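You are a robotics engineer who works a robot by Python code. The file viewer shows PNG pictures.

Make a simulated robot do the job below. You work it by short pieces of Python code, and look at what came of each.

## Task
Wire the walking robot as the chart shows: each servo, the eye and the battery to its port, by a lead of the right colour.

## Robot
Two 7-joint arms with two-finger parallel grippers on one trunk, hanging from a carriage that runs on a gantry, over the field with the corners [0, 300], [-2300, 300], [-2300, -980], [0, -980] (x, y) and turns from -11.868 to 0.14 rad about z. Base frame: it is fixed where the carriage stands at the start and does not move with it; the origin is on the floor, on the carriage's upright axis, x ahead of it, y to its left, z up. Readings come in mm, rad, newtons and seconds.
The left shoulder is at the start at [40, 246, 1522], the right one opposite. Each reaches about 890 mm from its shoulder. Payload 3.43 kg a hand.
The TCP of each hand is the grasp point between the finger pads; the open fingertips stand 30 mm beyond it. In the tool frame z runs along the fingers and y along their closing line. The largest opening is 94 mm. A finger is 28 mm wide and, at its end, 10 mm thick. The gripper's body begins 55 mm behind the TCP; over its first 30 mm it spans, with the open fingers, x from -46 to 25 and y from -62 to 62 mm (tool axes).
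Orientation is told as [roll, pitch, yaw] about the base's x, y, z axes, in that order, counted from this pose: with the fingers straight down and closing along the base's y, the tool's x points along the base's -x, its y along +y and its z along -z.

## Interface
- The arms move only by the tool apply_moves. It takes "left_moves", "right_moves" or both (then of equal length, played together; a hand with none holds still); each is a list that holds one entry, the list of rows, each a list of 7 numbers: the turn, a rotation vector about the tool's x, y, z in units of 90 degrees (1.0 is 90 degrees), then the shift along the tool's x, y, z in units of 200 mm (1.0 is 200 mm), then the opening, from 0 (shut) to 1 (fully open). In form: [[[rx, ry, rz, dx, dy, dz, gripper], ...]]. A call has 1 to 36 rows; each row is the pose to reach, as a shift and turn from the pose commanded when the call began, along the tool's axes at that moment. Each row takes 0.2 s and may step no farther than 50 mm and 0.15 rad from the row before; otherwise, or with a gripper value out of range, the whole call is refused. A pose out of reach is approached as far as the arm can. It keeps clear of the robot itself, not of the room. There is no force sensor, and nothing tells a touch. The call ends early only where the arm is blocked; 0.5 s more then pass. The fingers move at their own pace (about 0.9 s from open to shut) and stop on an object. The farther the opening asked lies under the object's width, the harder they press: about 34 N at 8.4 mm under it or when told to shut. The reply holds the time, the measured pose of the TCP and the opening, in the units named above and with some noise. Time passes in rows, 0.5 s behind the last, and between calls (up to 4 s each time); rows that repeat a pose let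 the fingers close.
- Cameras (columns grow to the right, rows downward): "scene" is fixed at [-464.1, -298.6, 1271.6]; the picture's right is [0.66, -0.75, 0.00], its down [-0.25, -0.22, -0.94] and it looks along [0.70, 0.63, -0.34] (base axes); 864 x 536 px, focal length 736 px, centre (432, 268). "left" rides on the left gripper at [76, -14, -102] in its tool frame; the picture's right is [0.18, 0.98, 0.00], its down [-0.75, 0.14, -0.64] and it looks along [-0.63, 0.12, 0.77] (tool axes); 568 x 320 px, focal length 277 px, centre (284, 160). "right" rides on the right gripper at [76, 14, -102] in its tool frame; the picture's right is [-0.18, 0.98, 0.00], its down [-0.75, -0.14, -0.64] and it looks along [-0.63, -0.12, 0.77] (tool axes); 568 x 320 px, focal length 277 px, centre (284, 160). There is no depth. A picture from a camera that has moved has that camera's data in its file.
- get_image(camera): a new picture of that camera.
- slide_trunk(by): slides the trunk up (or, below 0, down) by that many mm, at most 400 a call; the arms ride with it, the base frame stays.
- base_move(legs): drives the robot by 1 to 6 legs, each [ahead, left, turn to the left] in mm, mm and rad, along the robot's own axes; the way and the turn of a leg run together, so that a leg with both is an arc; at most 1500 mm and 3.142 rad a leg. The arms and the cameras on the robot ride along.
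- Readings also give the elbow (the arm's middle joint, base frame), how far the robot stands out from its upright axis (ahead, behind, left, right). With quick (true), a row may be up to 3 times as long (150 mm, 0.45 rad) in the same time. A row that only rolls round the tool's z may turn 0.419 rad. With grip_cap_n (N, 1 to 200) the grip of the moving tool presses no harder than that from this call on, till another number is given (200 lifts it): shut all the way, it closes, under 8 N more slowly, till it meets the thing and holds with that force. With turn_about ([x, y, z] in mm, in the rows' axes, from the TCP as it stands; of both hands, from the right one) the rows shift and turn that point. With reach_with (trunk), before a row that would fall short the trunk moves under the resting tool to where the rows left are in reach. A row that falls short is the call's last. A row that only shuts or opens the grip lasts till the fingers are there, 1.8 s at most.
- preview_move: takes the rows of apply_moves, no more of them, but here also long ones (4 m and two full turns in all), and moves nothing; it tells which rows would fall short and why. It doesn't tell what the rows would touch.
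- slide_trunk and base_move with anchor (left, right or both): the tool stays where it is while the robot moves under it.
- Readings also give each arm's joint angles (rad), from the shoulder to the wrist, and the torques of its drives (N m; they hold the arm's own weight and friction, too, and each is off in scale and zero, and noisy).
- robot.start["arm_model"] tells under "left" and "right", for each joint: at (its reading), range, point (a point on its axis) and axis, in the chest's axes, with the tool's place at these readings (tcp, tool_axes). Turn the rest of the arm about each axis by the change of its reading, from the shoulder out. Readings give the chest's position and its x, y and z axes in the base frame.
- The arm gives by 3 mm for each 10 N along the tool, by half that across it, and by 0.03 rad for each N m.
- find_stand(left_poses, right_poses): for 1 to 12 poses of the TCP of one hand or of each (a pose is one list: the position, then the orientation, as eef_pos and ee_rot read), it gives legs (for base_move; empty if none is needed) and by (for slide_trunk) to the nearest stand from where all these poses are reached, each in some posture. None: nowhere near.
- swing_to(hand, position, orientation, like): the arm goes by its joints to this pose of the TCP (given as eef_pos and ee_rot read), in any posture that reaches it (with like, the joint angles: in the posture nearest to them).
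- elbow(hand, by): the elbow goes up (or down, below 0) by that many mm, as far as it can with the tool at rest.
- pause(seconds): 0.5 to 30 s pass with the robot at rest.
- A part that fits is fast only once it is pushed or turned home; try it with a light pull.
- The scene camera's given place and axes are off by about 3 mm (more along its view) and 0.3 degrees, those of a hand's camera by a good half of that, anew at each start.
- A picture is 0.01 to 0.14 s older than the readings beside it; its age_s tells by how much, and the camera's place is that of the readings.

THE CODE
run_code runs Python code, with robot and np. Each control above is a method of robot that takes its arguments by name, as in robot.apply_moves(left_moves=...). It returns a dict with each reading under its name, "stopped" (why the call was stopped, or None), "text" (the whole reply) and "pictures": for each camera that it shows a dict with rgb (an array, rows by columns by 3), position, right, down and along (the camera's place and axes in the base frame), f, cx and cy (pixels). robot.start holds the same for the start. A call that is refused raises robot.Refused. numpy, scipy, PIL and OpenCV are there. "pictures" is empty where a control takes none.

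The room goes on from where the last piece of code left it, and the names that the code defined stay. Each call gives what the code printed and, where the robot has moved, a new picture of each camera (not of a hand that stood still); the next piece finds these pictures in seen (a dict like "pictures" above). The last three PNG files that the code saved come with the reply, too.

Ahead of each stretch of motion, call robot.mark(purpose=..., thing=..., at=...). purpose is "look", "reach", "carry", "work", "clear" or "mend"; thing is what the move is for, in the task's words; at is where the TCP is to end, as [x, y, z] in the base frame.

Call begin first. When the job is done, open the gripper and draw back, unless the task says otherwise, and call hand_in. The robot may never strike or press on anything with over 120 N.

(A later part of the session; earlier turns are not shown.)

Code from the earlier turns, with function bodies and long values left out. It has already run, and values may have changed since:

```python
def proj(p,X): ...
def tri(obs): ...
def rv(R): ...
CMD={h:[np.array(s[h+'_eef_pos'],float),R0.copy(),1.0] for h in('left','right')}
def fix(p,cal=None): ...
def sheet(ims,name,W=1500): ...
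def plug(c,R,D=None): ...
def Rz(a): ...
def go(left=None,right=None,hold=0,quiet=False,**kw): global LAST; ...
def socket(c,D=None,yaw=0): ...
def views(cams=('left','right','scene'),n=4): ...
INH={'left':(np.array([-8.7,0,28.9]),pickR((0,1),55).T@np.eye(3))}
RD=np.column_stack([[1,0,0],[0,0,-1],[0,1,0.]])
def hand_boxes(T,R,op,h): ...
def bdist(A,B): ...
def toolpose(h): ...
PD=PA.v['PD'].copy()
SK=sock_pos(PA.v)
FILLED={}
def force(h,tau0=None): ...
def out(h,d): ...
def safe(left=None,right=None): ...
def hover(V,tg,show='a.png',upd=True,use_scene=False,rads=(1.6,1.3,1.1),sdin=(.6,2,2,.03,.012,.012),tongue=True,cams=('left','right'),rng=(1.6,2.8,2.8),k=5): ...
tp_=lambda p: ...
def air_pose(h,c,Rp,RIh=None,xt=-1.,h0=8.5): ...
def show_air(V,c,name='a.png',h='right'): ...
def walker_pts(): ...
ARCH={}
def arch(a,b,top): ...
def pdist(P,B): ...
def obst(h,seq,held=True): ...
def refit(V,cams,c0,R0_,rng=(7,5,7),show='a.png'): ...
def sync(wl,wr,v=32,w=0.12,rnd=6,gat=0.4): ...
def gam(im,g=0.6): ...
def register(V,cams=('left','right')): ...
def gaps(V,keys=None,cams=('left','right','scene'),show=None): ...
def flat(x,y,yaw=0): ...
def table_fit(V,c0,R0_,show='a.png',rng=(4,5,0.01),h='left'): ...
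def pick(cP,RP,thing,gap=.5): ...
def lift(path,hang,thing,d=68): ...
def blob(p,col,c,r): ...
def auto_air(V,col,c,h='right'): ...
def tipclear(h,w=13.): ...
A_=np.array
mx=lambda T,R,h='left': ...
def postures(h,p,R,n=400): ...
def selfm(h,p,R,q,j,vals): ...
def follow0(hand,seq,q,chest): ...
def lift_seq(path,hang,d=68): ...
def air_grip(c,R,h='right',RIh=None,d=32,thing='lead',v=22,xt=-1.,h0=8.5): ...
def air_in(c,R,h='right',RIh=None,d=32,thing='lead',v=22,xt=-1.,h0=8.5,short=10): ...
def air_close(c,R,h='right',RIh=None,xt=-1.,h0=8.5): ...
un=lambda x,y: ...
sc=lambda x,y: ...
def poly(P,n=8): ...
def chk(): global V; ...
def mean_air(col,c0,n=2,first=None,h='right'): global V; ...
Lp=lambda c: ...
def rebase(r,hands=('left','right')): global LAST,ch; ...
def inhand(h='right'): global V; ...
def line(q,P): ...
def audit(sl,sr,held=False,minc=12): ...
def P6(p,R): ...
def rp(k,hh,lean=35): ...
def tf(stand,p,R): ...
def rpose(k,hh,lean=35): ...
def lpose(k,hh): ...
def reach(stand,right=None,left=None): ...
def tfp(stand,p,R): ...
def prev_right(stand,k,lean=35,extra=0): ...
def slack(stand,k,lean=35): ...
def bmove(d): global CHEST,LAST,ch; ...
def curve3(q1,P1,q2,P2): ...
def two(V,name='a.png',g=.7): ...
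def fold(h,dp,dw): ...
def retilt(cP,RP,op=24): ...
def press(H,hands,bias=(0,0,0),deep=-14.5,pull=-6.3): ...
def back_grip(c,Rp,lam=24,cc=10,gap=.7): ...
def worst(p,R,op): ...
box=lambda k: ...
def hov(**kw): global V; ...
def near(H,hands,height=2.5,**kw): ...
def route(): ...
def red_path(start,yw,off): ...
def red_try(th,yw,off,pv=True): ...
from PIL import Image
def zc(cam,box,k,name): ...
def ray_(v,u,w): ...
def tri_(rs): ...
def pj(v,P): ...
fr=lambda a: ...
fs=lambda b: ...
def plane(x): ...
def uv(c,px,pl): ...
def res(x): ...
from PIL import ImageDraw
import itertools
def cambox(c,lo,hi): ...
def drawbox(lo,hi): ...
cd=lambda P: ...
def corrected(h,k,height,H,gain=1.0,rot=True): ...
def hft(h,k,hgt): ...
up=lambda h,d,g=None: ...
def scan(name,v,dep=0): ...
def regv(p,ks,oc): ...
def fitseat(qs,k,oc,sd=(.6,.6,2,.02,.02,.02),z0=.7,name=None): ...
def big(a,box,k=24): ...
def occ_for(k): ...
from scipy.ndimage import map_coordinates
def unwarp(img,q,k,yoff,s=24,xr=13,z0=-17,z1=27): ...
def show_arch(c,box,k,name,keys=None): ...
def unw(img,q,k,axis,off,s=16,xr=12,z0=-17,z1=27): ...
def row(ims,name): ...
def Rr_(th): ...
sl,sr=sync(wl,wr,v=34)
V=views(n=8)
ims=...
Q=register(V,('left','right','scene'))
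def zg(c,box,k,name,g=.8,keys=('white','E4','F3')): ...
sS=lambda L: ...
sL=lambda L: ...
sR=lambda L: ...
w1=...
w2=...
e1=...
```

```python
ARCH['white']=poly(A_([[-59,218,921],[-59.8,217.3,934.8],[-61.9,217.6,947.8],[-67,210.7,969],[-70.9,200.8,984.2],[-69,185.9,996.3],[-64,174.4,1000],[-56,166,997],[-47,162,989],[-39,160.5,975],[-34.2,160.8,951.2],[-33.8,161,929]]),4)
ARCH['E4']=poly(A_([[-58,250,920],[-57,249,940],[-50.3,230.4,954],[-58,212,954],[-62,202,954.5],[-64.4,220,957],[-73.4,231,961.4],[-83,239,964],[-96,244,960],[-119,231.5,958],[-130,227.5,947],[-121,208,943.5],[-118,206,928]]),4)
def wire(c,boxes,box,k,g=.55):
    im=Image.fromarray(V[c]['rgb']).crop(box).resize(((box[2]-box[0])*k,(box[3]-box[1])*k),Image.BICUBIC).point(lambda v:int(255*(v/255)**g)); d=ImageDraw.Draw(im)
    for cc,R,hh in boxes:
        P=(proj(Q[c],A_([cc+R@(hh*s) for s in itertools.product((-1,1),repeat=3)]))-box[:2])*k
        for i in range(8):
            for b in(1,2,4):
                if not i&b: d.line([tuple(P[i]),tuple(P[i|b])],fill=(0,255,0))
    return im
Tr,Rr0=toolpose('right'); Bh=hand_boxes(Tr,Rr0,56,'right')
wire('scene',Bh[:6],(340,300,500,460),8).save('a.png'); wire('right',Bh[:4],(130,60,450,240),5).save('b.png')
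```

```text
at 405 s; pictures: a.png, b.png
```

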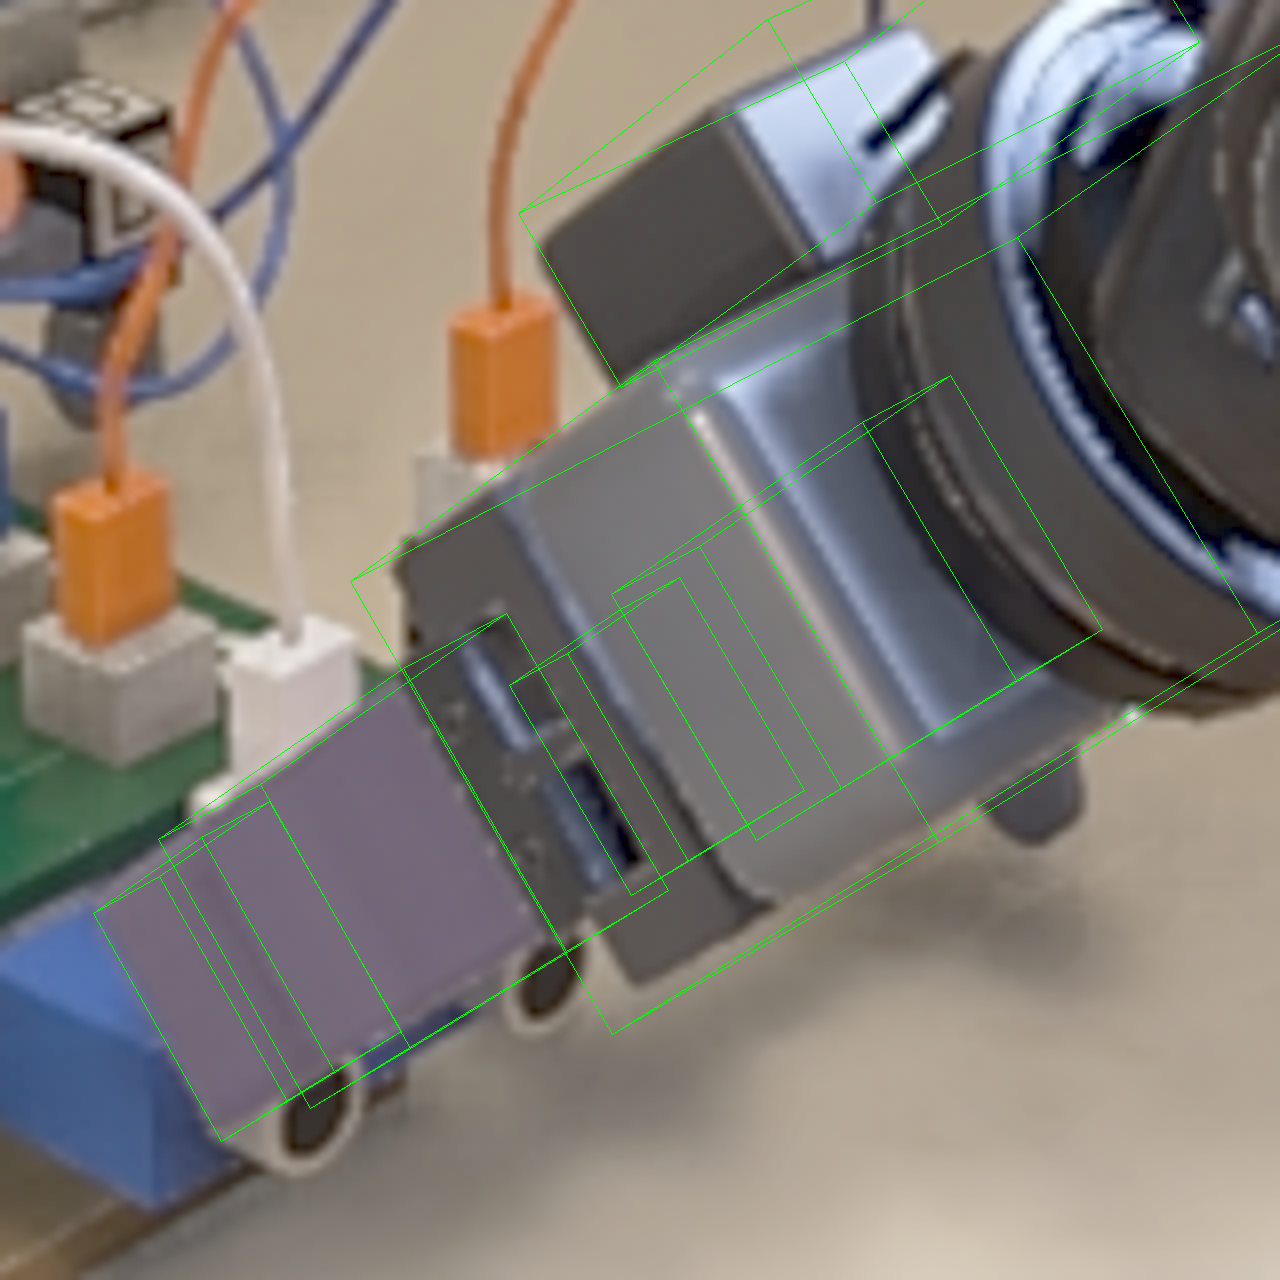

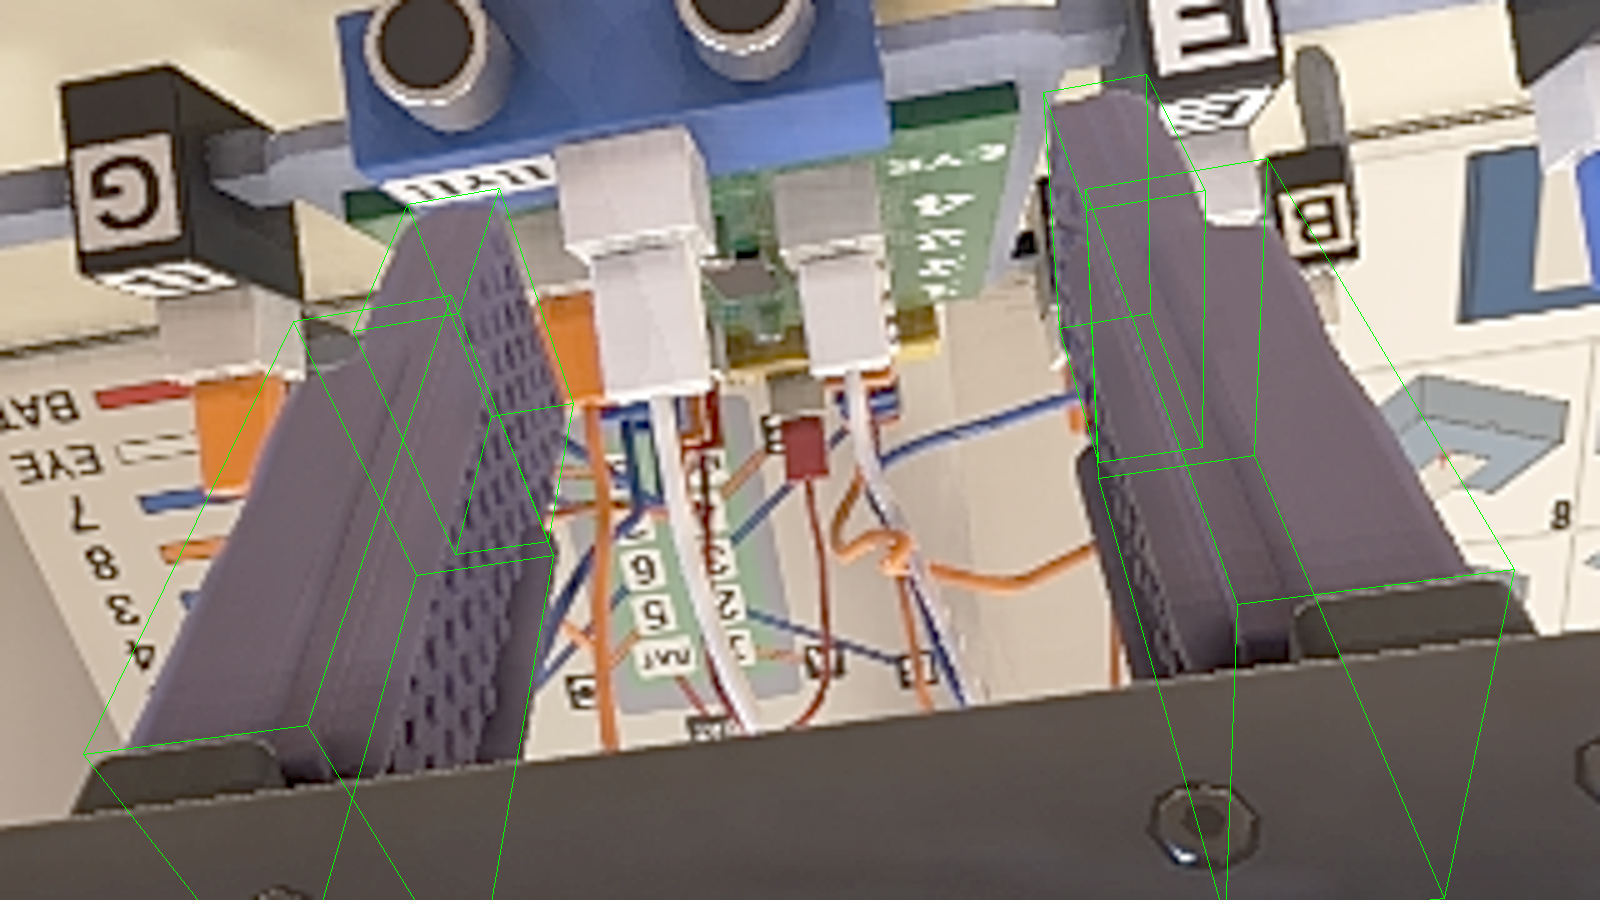

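```python
R60=Rz(np.radians(-1.5))@Rr_(60); PE=SK['EYE']+[-.1,.4,0]
def tipat(x,y,z,R=None,g=None):
    R=R60 if R is None else R; p=PE+Rz(np.radians(-1.5))@(A_([x,y,z])-[0,PE[1],PE[2]]); return (p-30*R[:,2],R,g)
ax=lambda y:917+(224-y)*np.tan(np.radians(30))
wr=[tipat(-6,134,952,Rz(np.radians(-1))@Rr_(56)),tipat(-7,164,ax(164)),tipat(-7,192,ax(192)),tipat(0,205,ax(205),g=22)]
hold=lambda n:[(CMD['left'][0],CMD['left'][1],None)]*n
_,sr=sync(hold(4),wr,v=14,gat=0,rnd=2.5)
fin=[(*tipat(0,224,917)[:2],13/94),(*tipat(0,224,916)[:2],13/94),(*tipat(0,224,928)[:2],13/94)]
audit(None,sr+fin,False); safe(right=sr+fin[:1]+[(*tipat(0,224,911)[:2],0)])
obj={'eyeplug':plug(SK['eye']+[0,0,10],RD)[:1],'EYEplug':plug(SK['EYE']+[0,0,10.8],RD)[:1],'4':plug(SK['4']+[0,0,10],RD)[:1],'sock':socket(SK['EYE'])[:1]}
for n,B in obj.items(): print(n,[round(float(bdist(B,hand_boxes(p,R,g*94,'right'))),1) for p,R,g in sr+fin])
print([np.round(p+30*R[:,2]).tolist() for p,R,g in sr])
```

```text
right 13 True margin 0.51 j4 {'wallx': 499, 'wally': 480, 'sill': 411, 'chart': 305, 'table': 64, 'walker': -8}
right walker [25 28 29 19 11  7  7  4  4  4  0  0  0]
right white [28 25 19 10  8  3  2  0  0  0  0  0  1]
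right E4 [71 66 58 46 34 22 13 13 12 11  6  7  2]
right F3 [81 70 57 46 39 36 35 33 31 30 25 25 17]
eyeplug [25.2, 28.0, 28.6, 19.3, 10.7, 7.3, 7.2, 4.2, 4.2, 4.1, 4.2, 3.4, 13.7]
EYEplug [83.0, 82.4, 80.5, 71.4, 59.8, 47.3, 34.6, 23.5, 15.9, 12.6, 0.0, 0.0, 0.0]
4 [114.6, 113.2, 109.8, 99.6, 87.8, 75.4, 62.7, 51.6, 43.7, 40.0, 17.9, 17.4, 23.4]
sock [84.6, 86.9, 87.4, 77.9, 65.9, 53.6, 41.1, 30.3, 22.8, 19.3, 4.8, 3.8, 15.7]
[[-59.0, 124.0, 927.0], [-62.0, 129.0, 937.0], [-66.0, 137.0, 948.0], [-67.0, 150.0, 951.0], [-67.0, 162.0, 950.0], [-67.0, 174.0, 945.0], [-65.0, 186.0, 939.0], [-63.0, 195.0, 934.0], [-60.0, 202.0, 930.0], [-59.0, 205.0, 928.0]]
at 405 s; pictures: scene
```

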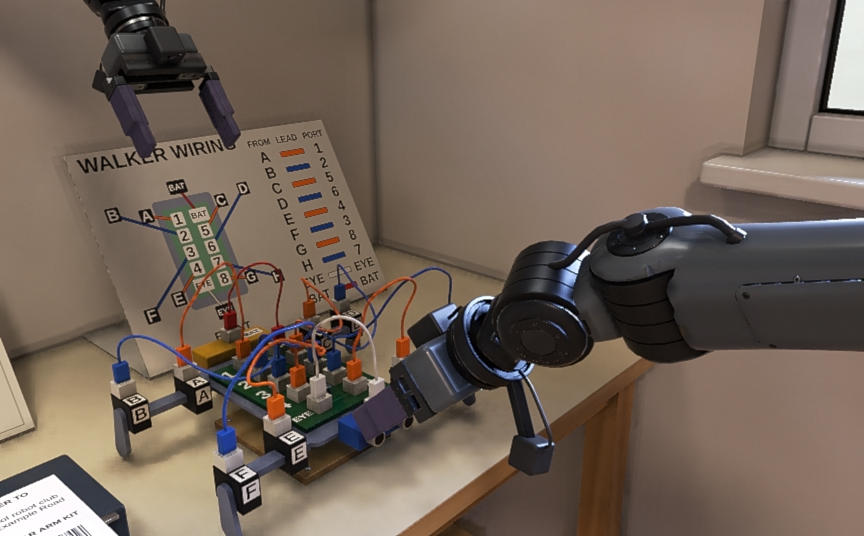

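```python
wr=[tipat(-6,134,953,Rz(np.radians(-1))@Rr_(56)),tipat(-7,164,ax(164)+2),tipat(-7,192,ax(192)+2),tipat(-.5,205,ax(205)+1.5,g=22)]
_,sr=sync(hold(4),wr,v=14,gat=0,rnd=2.5); safe(right=sr)
robot.mark(purpose='mend',thing='white lead in port EYE: grip the plug that stands proud',at=tipat(0,224,917)[0].tolist())
r=go(right=sr,hold=1)
def look_r(keys=('EYE','eye')):
    global V,Q
    V=views(n=6); Q=register(V,('right','scene'))
    for c in Q: Q[c]['cam']=c
    # tool pose from the registered camera
    q0=fix(V['right']); M0=np.column_stack([q0['right'],q0['down'],q0['along']]); M1=np.column_stack([Q['right'][k] for k in('right','down','along')]); dR=M1@M0.T
    T=Q['right']['position']+dR@(V['right']['T']-q0['position']); R=dR@V['right']['R']
    print('tip by camera',(T+30*R[:,2]).round(2),'by reading',(V['right']['T']+30*V['right']['R'][:,2]).round(2),'cmd',(CMD['right'][0]+30*CMD['right'][1][:,2]).round(2),'rot err deg',np.degrees(rv(R@CMD['right'][1].T)).round(2))
    ims=[]
    for k in keys: ims+=fitseat([Q['right']],k,occ_for(k),sd=(.4,.3,2,.02,.02,.02),z0=.5)
    sheet(ims,'a.png'); return T,R
Tm,Rm=look_r()
zg('scene',(260,290,460,450),7,'b.png',keys=())
```

```text
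l [ -33.2  461.9 1141.7] err [ 2.7 -1.1  0.3] [-4.  1. -6.] op 93.5 q [ 1.33  1.9  -1.66  2.13 -1.14  0.56  0.24]
r [-59.4 176.3 944.7] err [ 0.6 -2.7  0.2] [-3. -1. 11.] op 21.7 q [ 0.39  0.48 -1.54  1.81 -0.21 -0.25  0.41]
t 407.1 chest [-262.1, 44.3, 1439.2]
tip by camera [-58.69 203.51 929.66] by reading [-58.98 202.23 929.62] cmd [-59.36 205.02 929.47] rot err deg [-0.   -0.19  0.6 ]
EYE ['right'] [ 0.19 -0.25  0.27] [-1.8 -0.8 -2.4] sd [0.05 0.25 0.04]
eye ['right'] [-0.   -0.77  0.36] [0.1 0.3 1.7] sd [0.05 0.13 0.02]
at 407 s; pictures: scene, right, a.png, b.png
```

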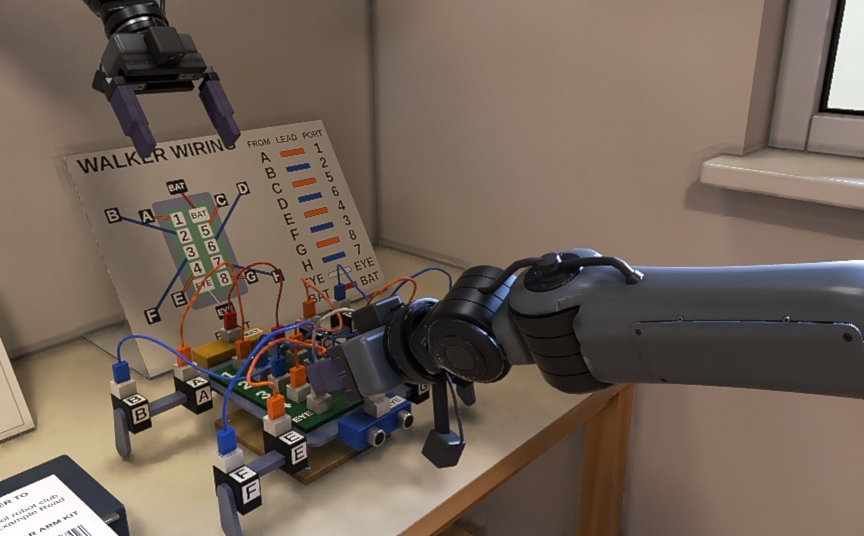

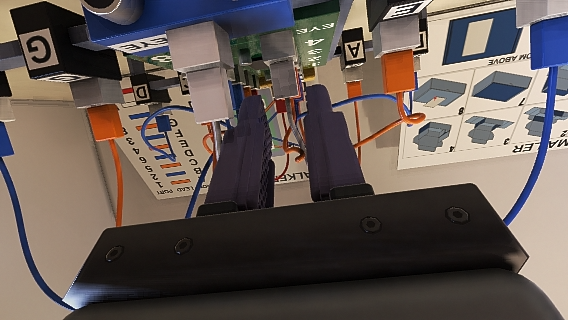

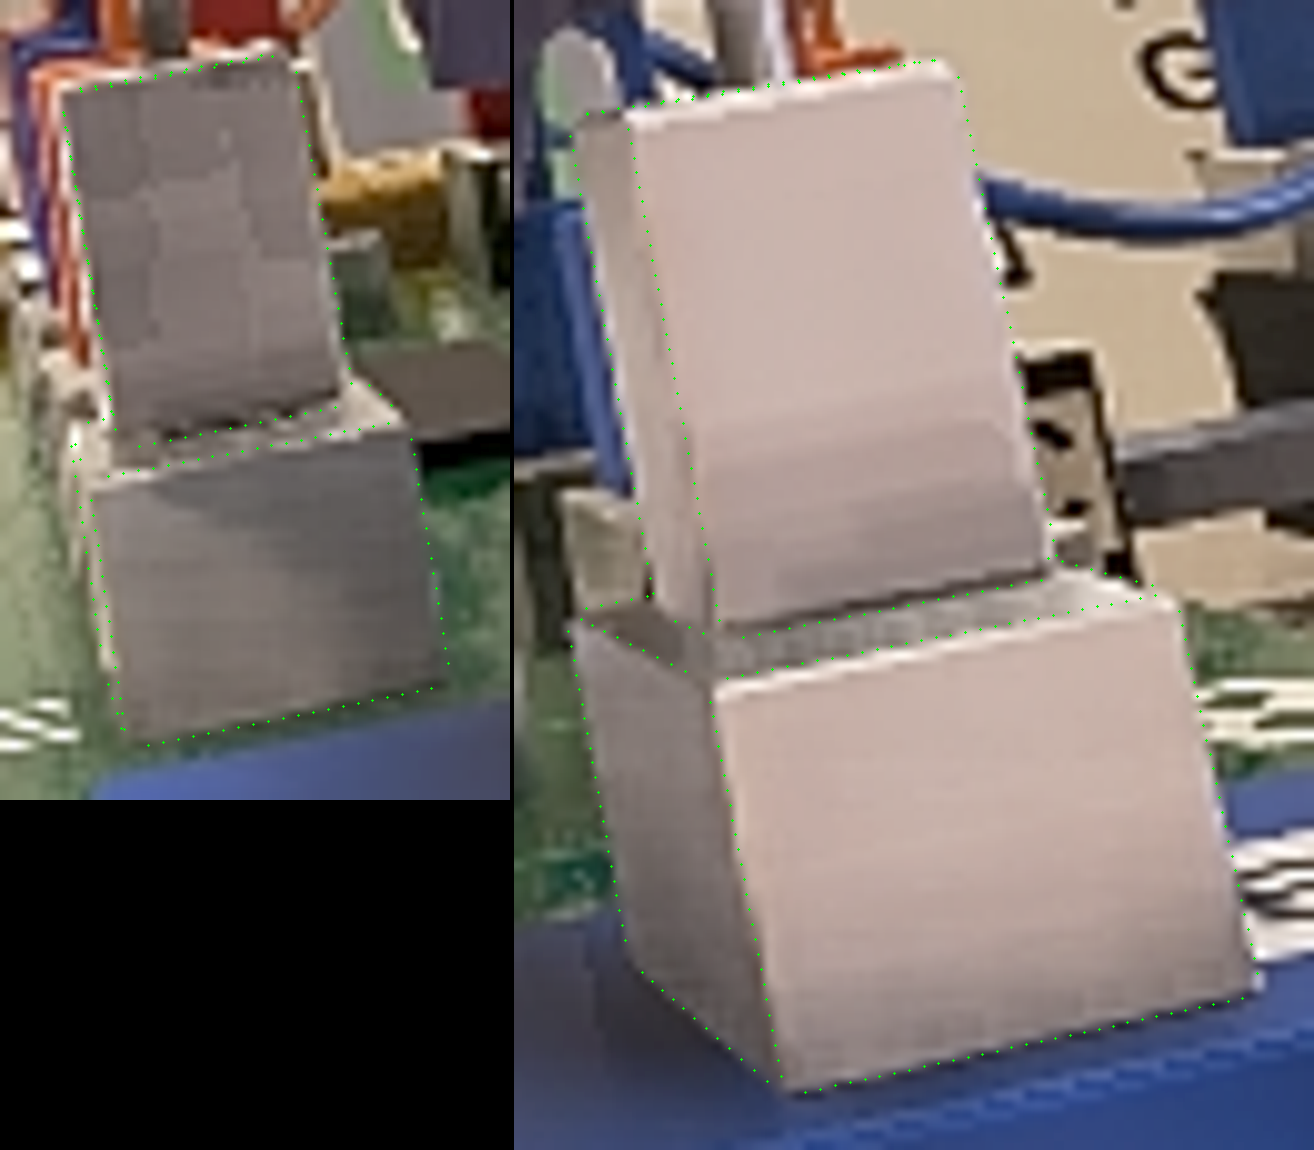

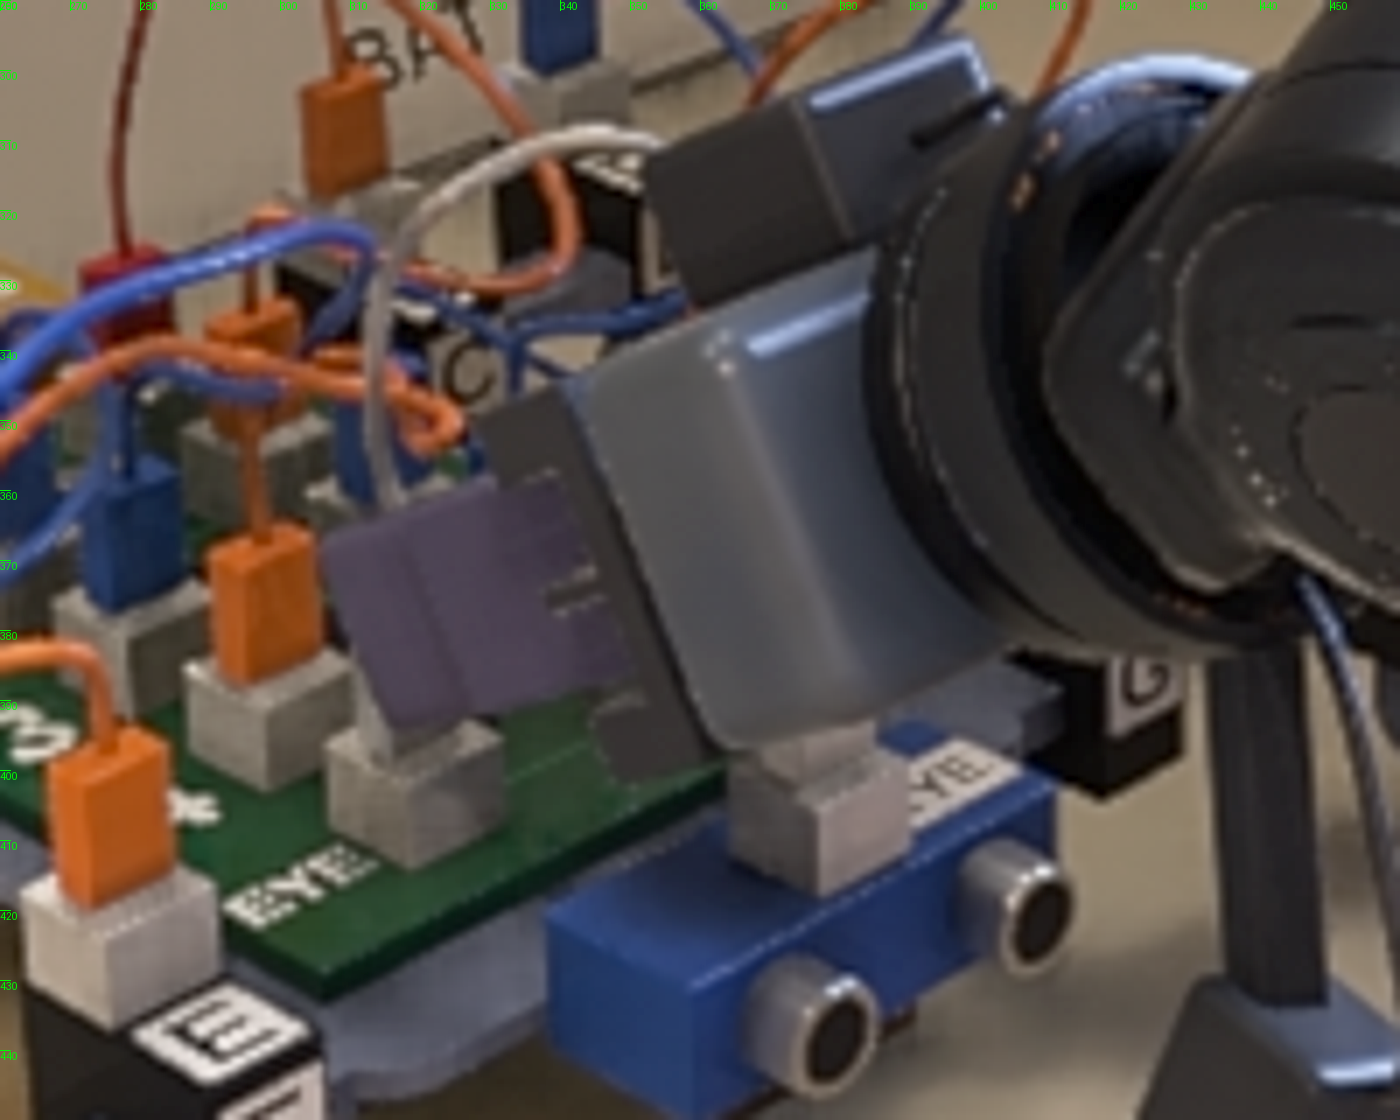

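```python
accR=np.mean([robot.get_image(camera='right')['pictures']['right']['rgb'].astype(float) for _ in range(12)],0)
g_=255*(accR/255)**.7
row([unw(g_,Q['right'],k,'y',-3.6,s=28,xr=13,z0=-16,z1=25) for k in('EYE','eye')],'a.png')
def prof(img,q,k,xs,zs):
    X,Z=np.meshgrid(xs,zs); uv_=proj(q,SK[k]+np.stack([X,np.full_like(X,-3.6),Z],-1))-.5
    return map_coordinates(img.mean(2),[uv_[...,1],uv_[...,0]],order=3).mean(1)
zs=np.arange(-2.5,3.01,.25); print('z   ',zs)
for k in('EYE','eye'):
    print(k,'mid ',prof(accR,Q['right'],k,np.arange(-3.5,3.5,.2),zs).round().astype(int)); print(k,'ends',prof(accR,Q['right'],k,np.r_[np.arange(-6.2,-5.2,.2),np.arange(5.2,6.2,.2)],zs).round().astype(int))
zs=np.arange(18,23.1,.25); print('z   ',zs)
for k in('EYE','eye'): print(k,prof(accR,Q['right'],k,np.r_[np.arange(-5.5,-2.5,.2),np.arange(2.5,5.5,.2)],zs).round().astype(int))
print(Q['right']['position'])
```

```text
z    [-2.5  -2.25 -2.   -1.75 -1.5  -1.25 -1.   -0.75 -0.5  -0.25  0.    0.25  0.5   0.75  1.    1.25  1.5   1.75  2.    2.25  2.5   2.75  3.  ]
EYE mid  [ 77  75  70  71  86 104 105  93  89  95  89  65  43  42  52  59  64  69  70  71  75  80  82]
EYE ends [ 94  87  74  78 119 166 164 119  86  84  95 105 106  88  62  54  65  79  82  79  78  80  81]
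eye mid  [159 156 150 184 212 155 106 112 115 121 118  71  44  84 118 113 109 111 114 117 120 120 121]
eye ends [160 156 150 184 208 152 113 122 128 133 118  80  64  96 127 123 117 119 121 121 120 119 119]
z    [18.   18.25 18.5  18.75 19.   19.25 19.5  19.75 20.   20.25 20.5  20.75 21.   21.25 21.5  21.75 22.   22.25 22.5  22.75 23.  ]
EYE [ 88  89  87  84  82  82  76  65  70 112 172 194 157 101  67  55  51  52  56  57  53]
eye [160 159 160 157 152 164 196 211 174 110  72  84 100  98  99 107 118 126 132 135 141]
[-73.81  51.62 929.56]
at 407 s; pictures: a.png
```

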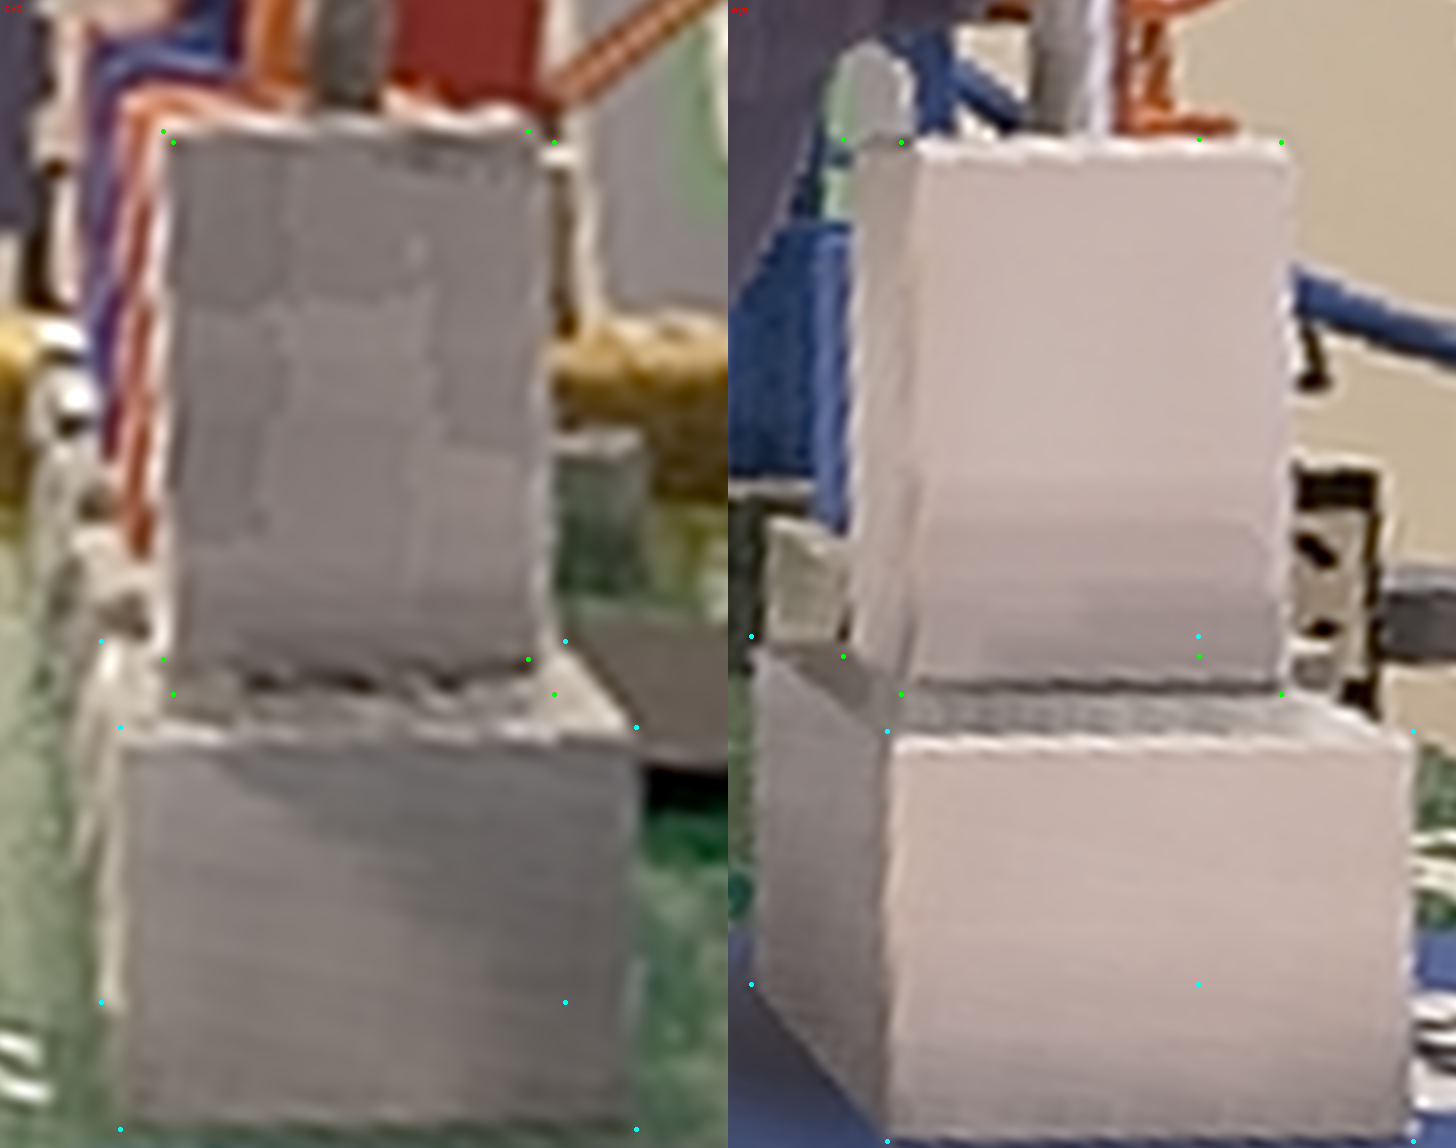

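```python
errT=Tm+30*Rm[:,2]-(CMD['right'][0]+30*CMD['right'][1][:,2])
Rc_=CMD['right'][1]; goal=A_([-58.5,224,917.6])-errT-30*Rc_[:,2]
_,sr=sync(hold(1),[(goal,Rc_,None)],v=12,gat=0); safe(right=sr)
r=go(right=sr,hold=1)
Tm,Rm=look_r(('EYE',))
print('plug in tool',(Rm.T@(SK['EYE']+[-.15,.4,.9+PD[1]/2]-Tm)).round(2))
zg('right',(190,40,390,220),6,'b.png',keys=(),g=.6); zg('scene',(260,290,460,450),7,'c.png',keys=())
```

```text
l [ -33.3  462.1 1141.7] err [ 2.6 -0.9  0.3] [-4.  1. -6.] op 93.5 q [ 1.33  1.9  -1.66  2.13 -1.14  0.56  0.24]
r [-57.9 197.4 932.8] err [ 2.  -2.1  0.4] [-1. -3.  8.] op 21.6 q [ 0.38  0.41 -1.54  1.74 -0.2  -0.25  0.39]
t 408.3 chest [-262.2, 44.5, 1439.2]
tip by camera [-58.36 224.28 917.31] by reading [-57.39 223.36 917.77] cmd [-59.18 225.5  917.41] rot err deg [-0.09 -0.23  0.41]
EYE ['right'] [-0.49 -0.86  0.53] [ 0.8 -0.1  1.8] sd [0.04 0.22 0.07]
plug in tool [ 8.34  0.12 28.3 ]
at 408 s; pictures: scene, right, a.png, b.png, c.png
```

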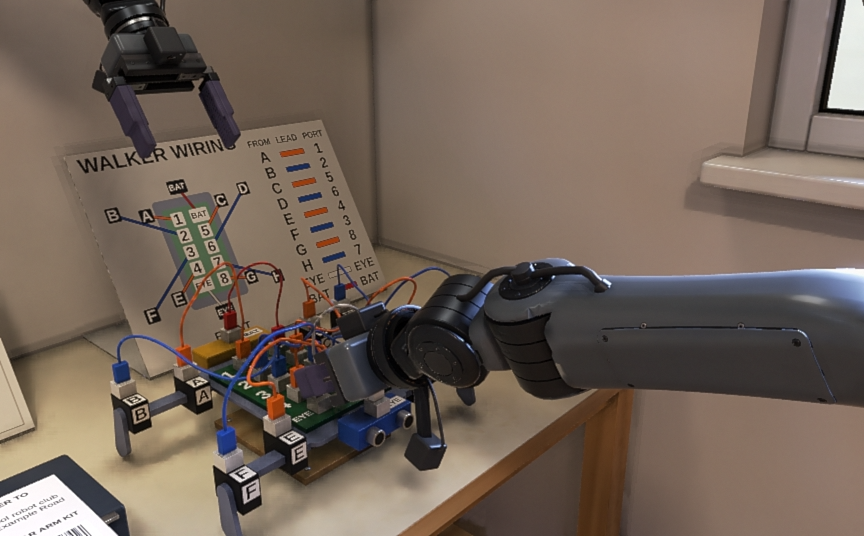

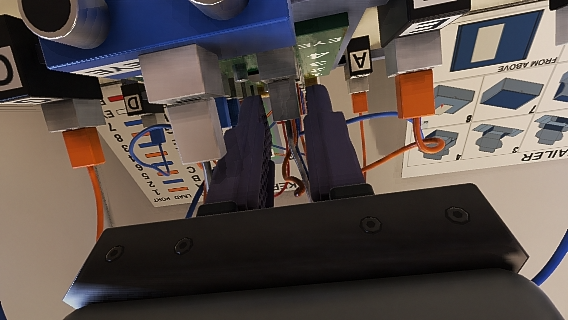

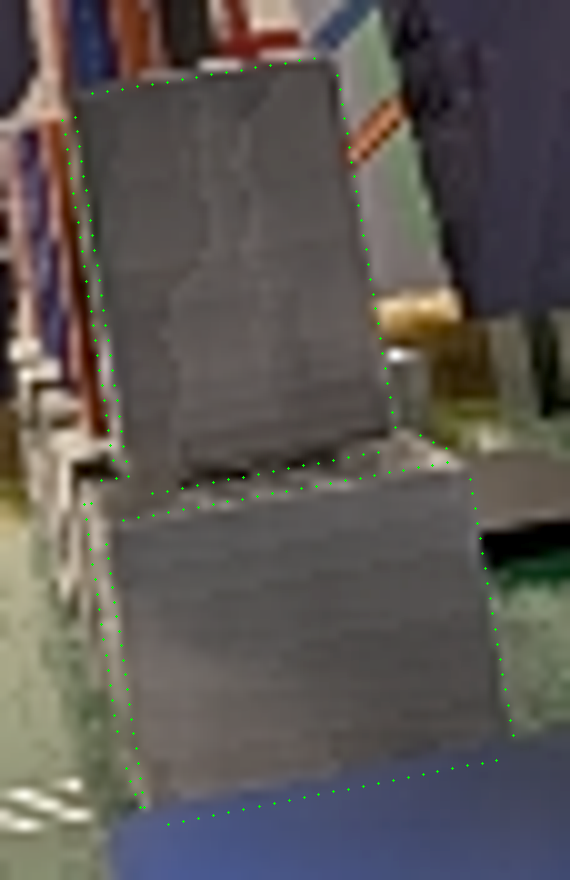

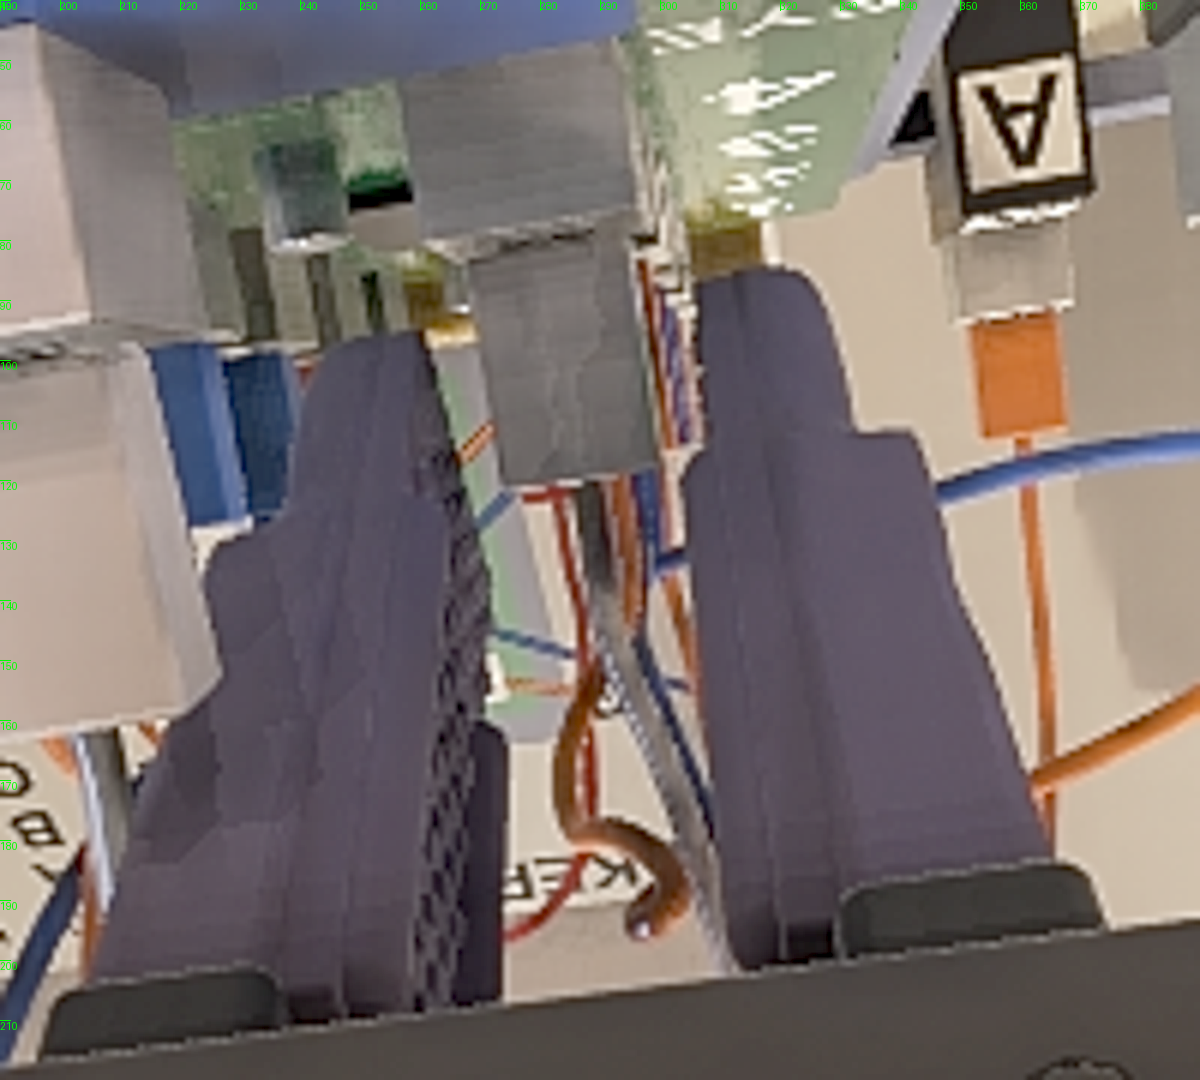

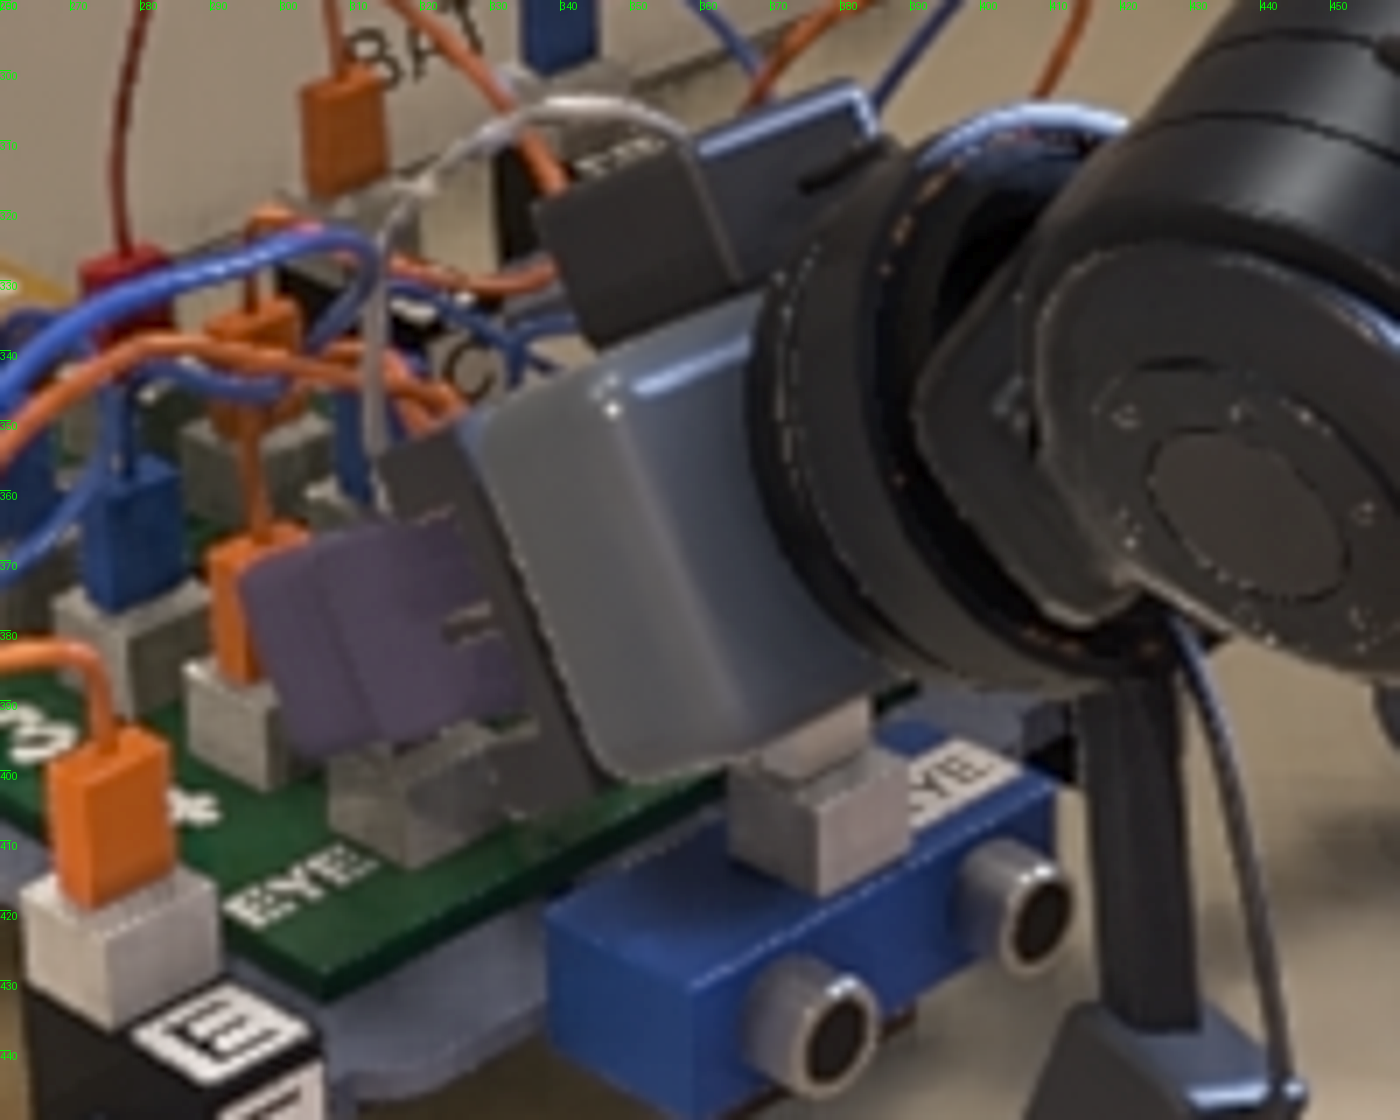

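```python
r=go(right=[(CMD['right'][0]+[-.2,0,0],CMD['right'][1],0.)],hold=2)
Tg,Rg=look_r(('EYE',)); read_g=V['right']['T'].copy(); readR_g=V['right']['R'].copy(); cmd_g=CMD['right'][0].copy(); tq_g=A_(LAST['right_joint torques'])
accR=V['right']['rgb'].astype(float)
zs=np.arange(-2.5,3.01,.25); print('z   ',zs)
def show_gap(img):
    zs=np.arange(-1.5,3.01,.25); print('z   ',zs); print('mid ',prof(img,Q['right'],'EYE',np.arange(-3.5,3.5,.2),zs).round().astype(int))
    zs=np.arange(18.5,22.6,.25); print('z   ',zs); print('top ',prof(img,Q['right'],'EYE',np.r_[np.arange(-5,-2.5,.2),np.arange(2.5,5,.2)],zs).round().astype(int))
    return unw(255*(img/255)**.5,Q['right'],'EYE','y',-3.6,s=24,xr=13,z0=-10,z1=34)
G0=show_gap(accR); G0.save('b.png')
```

```text
l [ -32.9  461.9 1141.7] err [ 3.  -1.1  0.3] [-4.  1. -7.] op 93.5 q [ 1.33  1.9  -1.66  2.13 -1.14  0.56  0.24]
r [-57.9 197.4 933. ] err [ 2.2 -2.1  0.6] [-2. -5.  6.] op 12.9 q [ 0.38  0.41 -1.54  1.74 -0.2  -0.25  0.39]
t 409.7 chest [-261.9, 44.3, 1439.2]
tip by camera [-58.34 224.34 917.49] by reading [-57.29 223.34 917.94] cmd [-59.38 225.5  917.41] rot err deg [-0.15 -0.33  0.36]
EYE ['right'] [-0.   -0.45  0.36] [-0.  -2.4 -1.9] sd [0.05 0.23 0.07]
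z    [-2.5  -2.25 -2.   -1.75 -1.5  -1.25 -1.   -0.75 -0.5  -0.25  0.    0.25  0.5   0.75  1.    1.25  1.5   1.75  2.    2.25  2.5   2.75  3.  ]
z    [-1.5  -1.25 -1.   -0.75 -0.5  -0.25  0.    0.25  0.5   0.75  1.    1.25  1.5   1.75  2.    2.25  2.5   2.75  3.  ]
mid  [69 79 84 73 62 65 61 39 21 26 40 48 52 54 52 49 49 54 58]
z    [18.5  18.75 19.   19.25 19.5  19.75 20.   20.25 20.5  20.75 21.   21.25 21.5  21.75 22.   22.25 22.5 ]
top  [ 27  27  28  28  26  22  28  51  70  67  49  40  41  50  71  97 110]
at 410 s; pictures: scene, right, a.png, b.png
```

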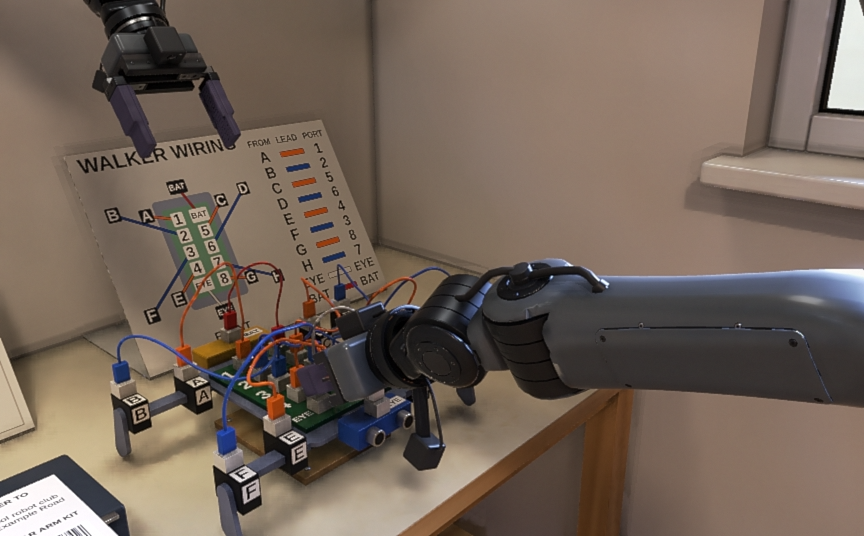

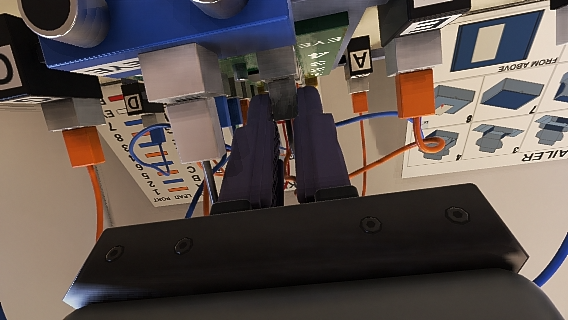

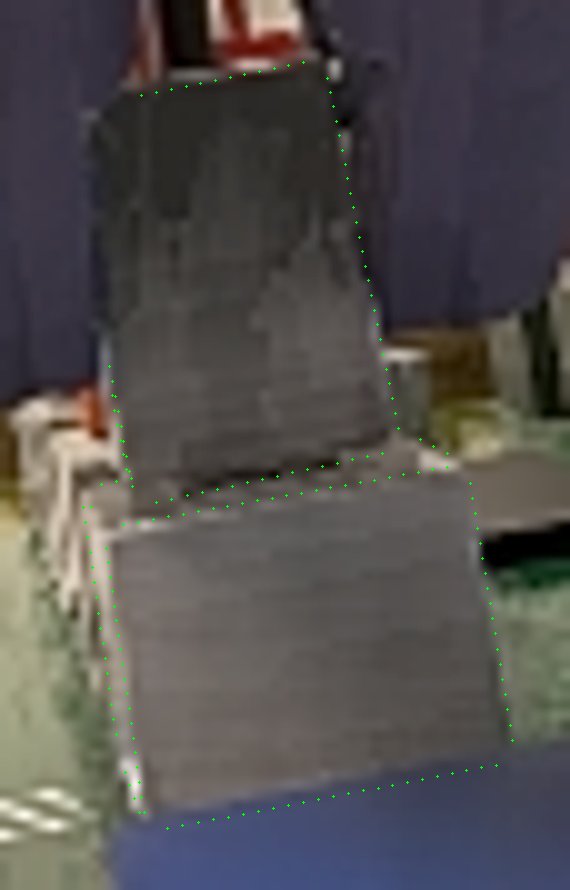

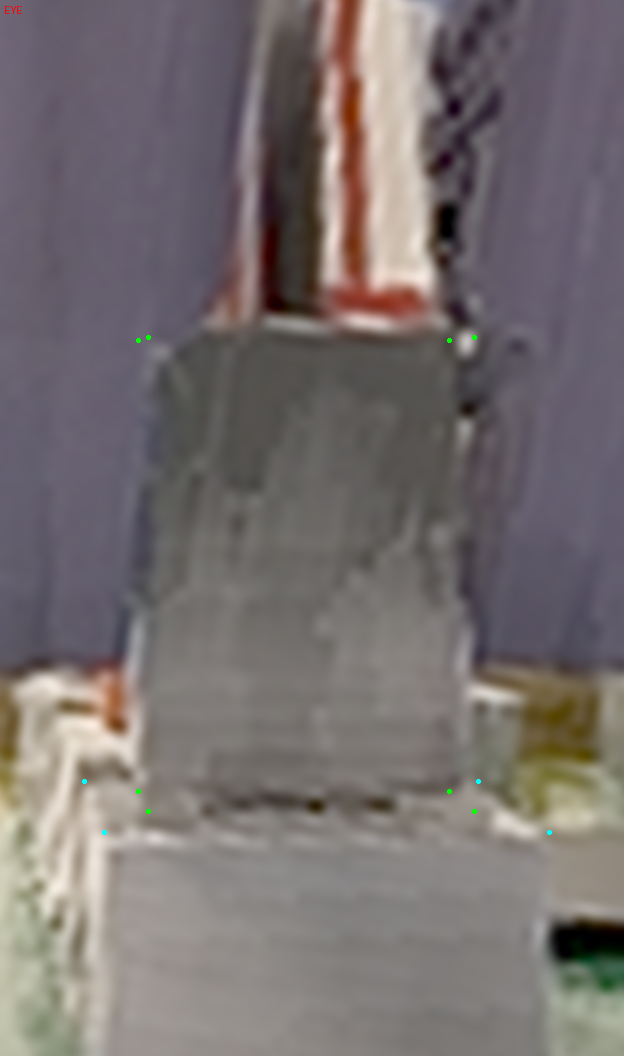

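```python
INH['right']=(Rg.T@(SK['EYE']+[-.2,.3,.85+PD[1]/2]-Tg),Rg.T@Rz(np.radians(-1))@RD)
robot.mark(purpose='mend',thing='white lead in port EYE: lift the plug clear',at=(cmd_g+[0,0,10]).tolist())
seq=[(cmd_g+[0,0,d],CMD['right'][1],0.) for d in(1.5,4,7,9.5,10.6)]; safe(right=seq)
r=go(right=seq,hold=1)
Tm,Rm=look_r(('eye',))
print('moved by camera',(Tm+30*Rm[:,2]-Tg-30*Rg[:,2]).round(2),'by reading',(V['right']['T']+30*V['right']['R'][:,2]-read_g-30*readR_g[:,2]).round(2),'force',force('right',tq_g).round(1))
tg={'right':'EYE'}; COL='white'; FILLED.pop('EYE',None)
H=hover(V,tg,show='a.png',upd=False,cams=('right',),rng=(.6,.8,1.6),k=8,sdin=(.3,.4,.4,.02,.02,.02))
unw(255*(V['right']['rgb']/255)**.5,Q['right'],'EYE','y',-3.6,s=24,xr=13,z0=-10,z1=34).save('b.png')
```

```text
l [ -33.   462.1 1141.7] err [ 2.9 -0.9  0.3] [-4.  1. -6.] op 93.5 q [ 1.33  1.9  -1.66  2.13 -1.14  0.56  0.24]
r [-59.3 196.7 943.7] err [ 0.8 -2.8  0.7] [-4. -3.  7.] op 12.9 q [ 0.4   0.42 -1.55  1.77 -0.2  -0.27  0.41]
t 411.5 chest [-262.0, 44.8, 1440.7]
tip by camera [-58.34 224.06 927.91] by reading [-58.76 222.61 928.59] cmd [-59.38 225.5  928.01] rot err deg [-0.13 -0.29  0.42]
eye ['right'] [-0.24 -0.58  0.69] [ 1.  -1.9  0.7] sd [0.04 0.09 0.01]
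moved by camera [ 0.   -0.28 10.42] by reading [-1.47 -0.73 10.65] force [ 1.2 -2.5  1.4]
  fit [(1210, 0.33)] d [array([ 0.2,  0.7, -0.1,  0. ,  0. ,  0. ]), array([ 0.4,  1.4, -0.7,  2. , -2. ,  0.1])]
right EYE tip-slot [-0.14 -0.18  3.18] tilt [-0.6 -1.1 -1. ] inhand change [-0.28  0.21 -0.  ] [-0.7  0.1 -1.1] sd [0.05 0.05 0.29]
at 411 s; pictures: scene, right, a.png, b.png
```

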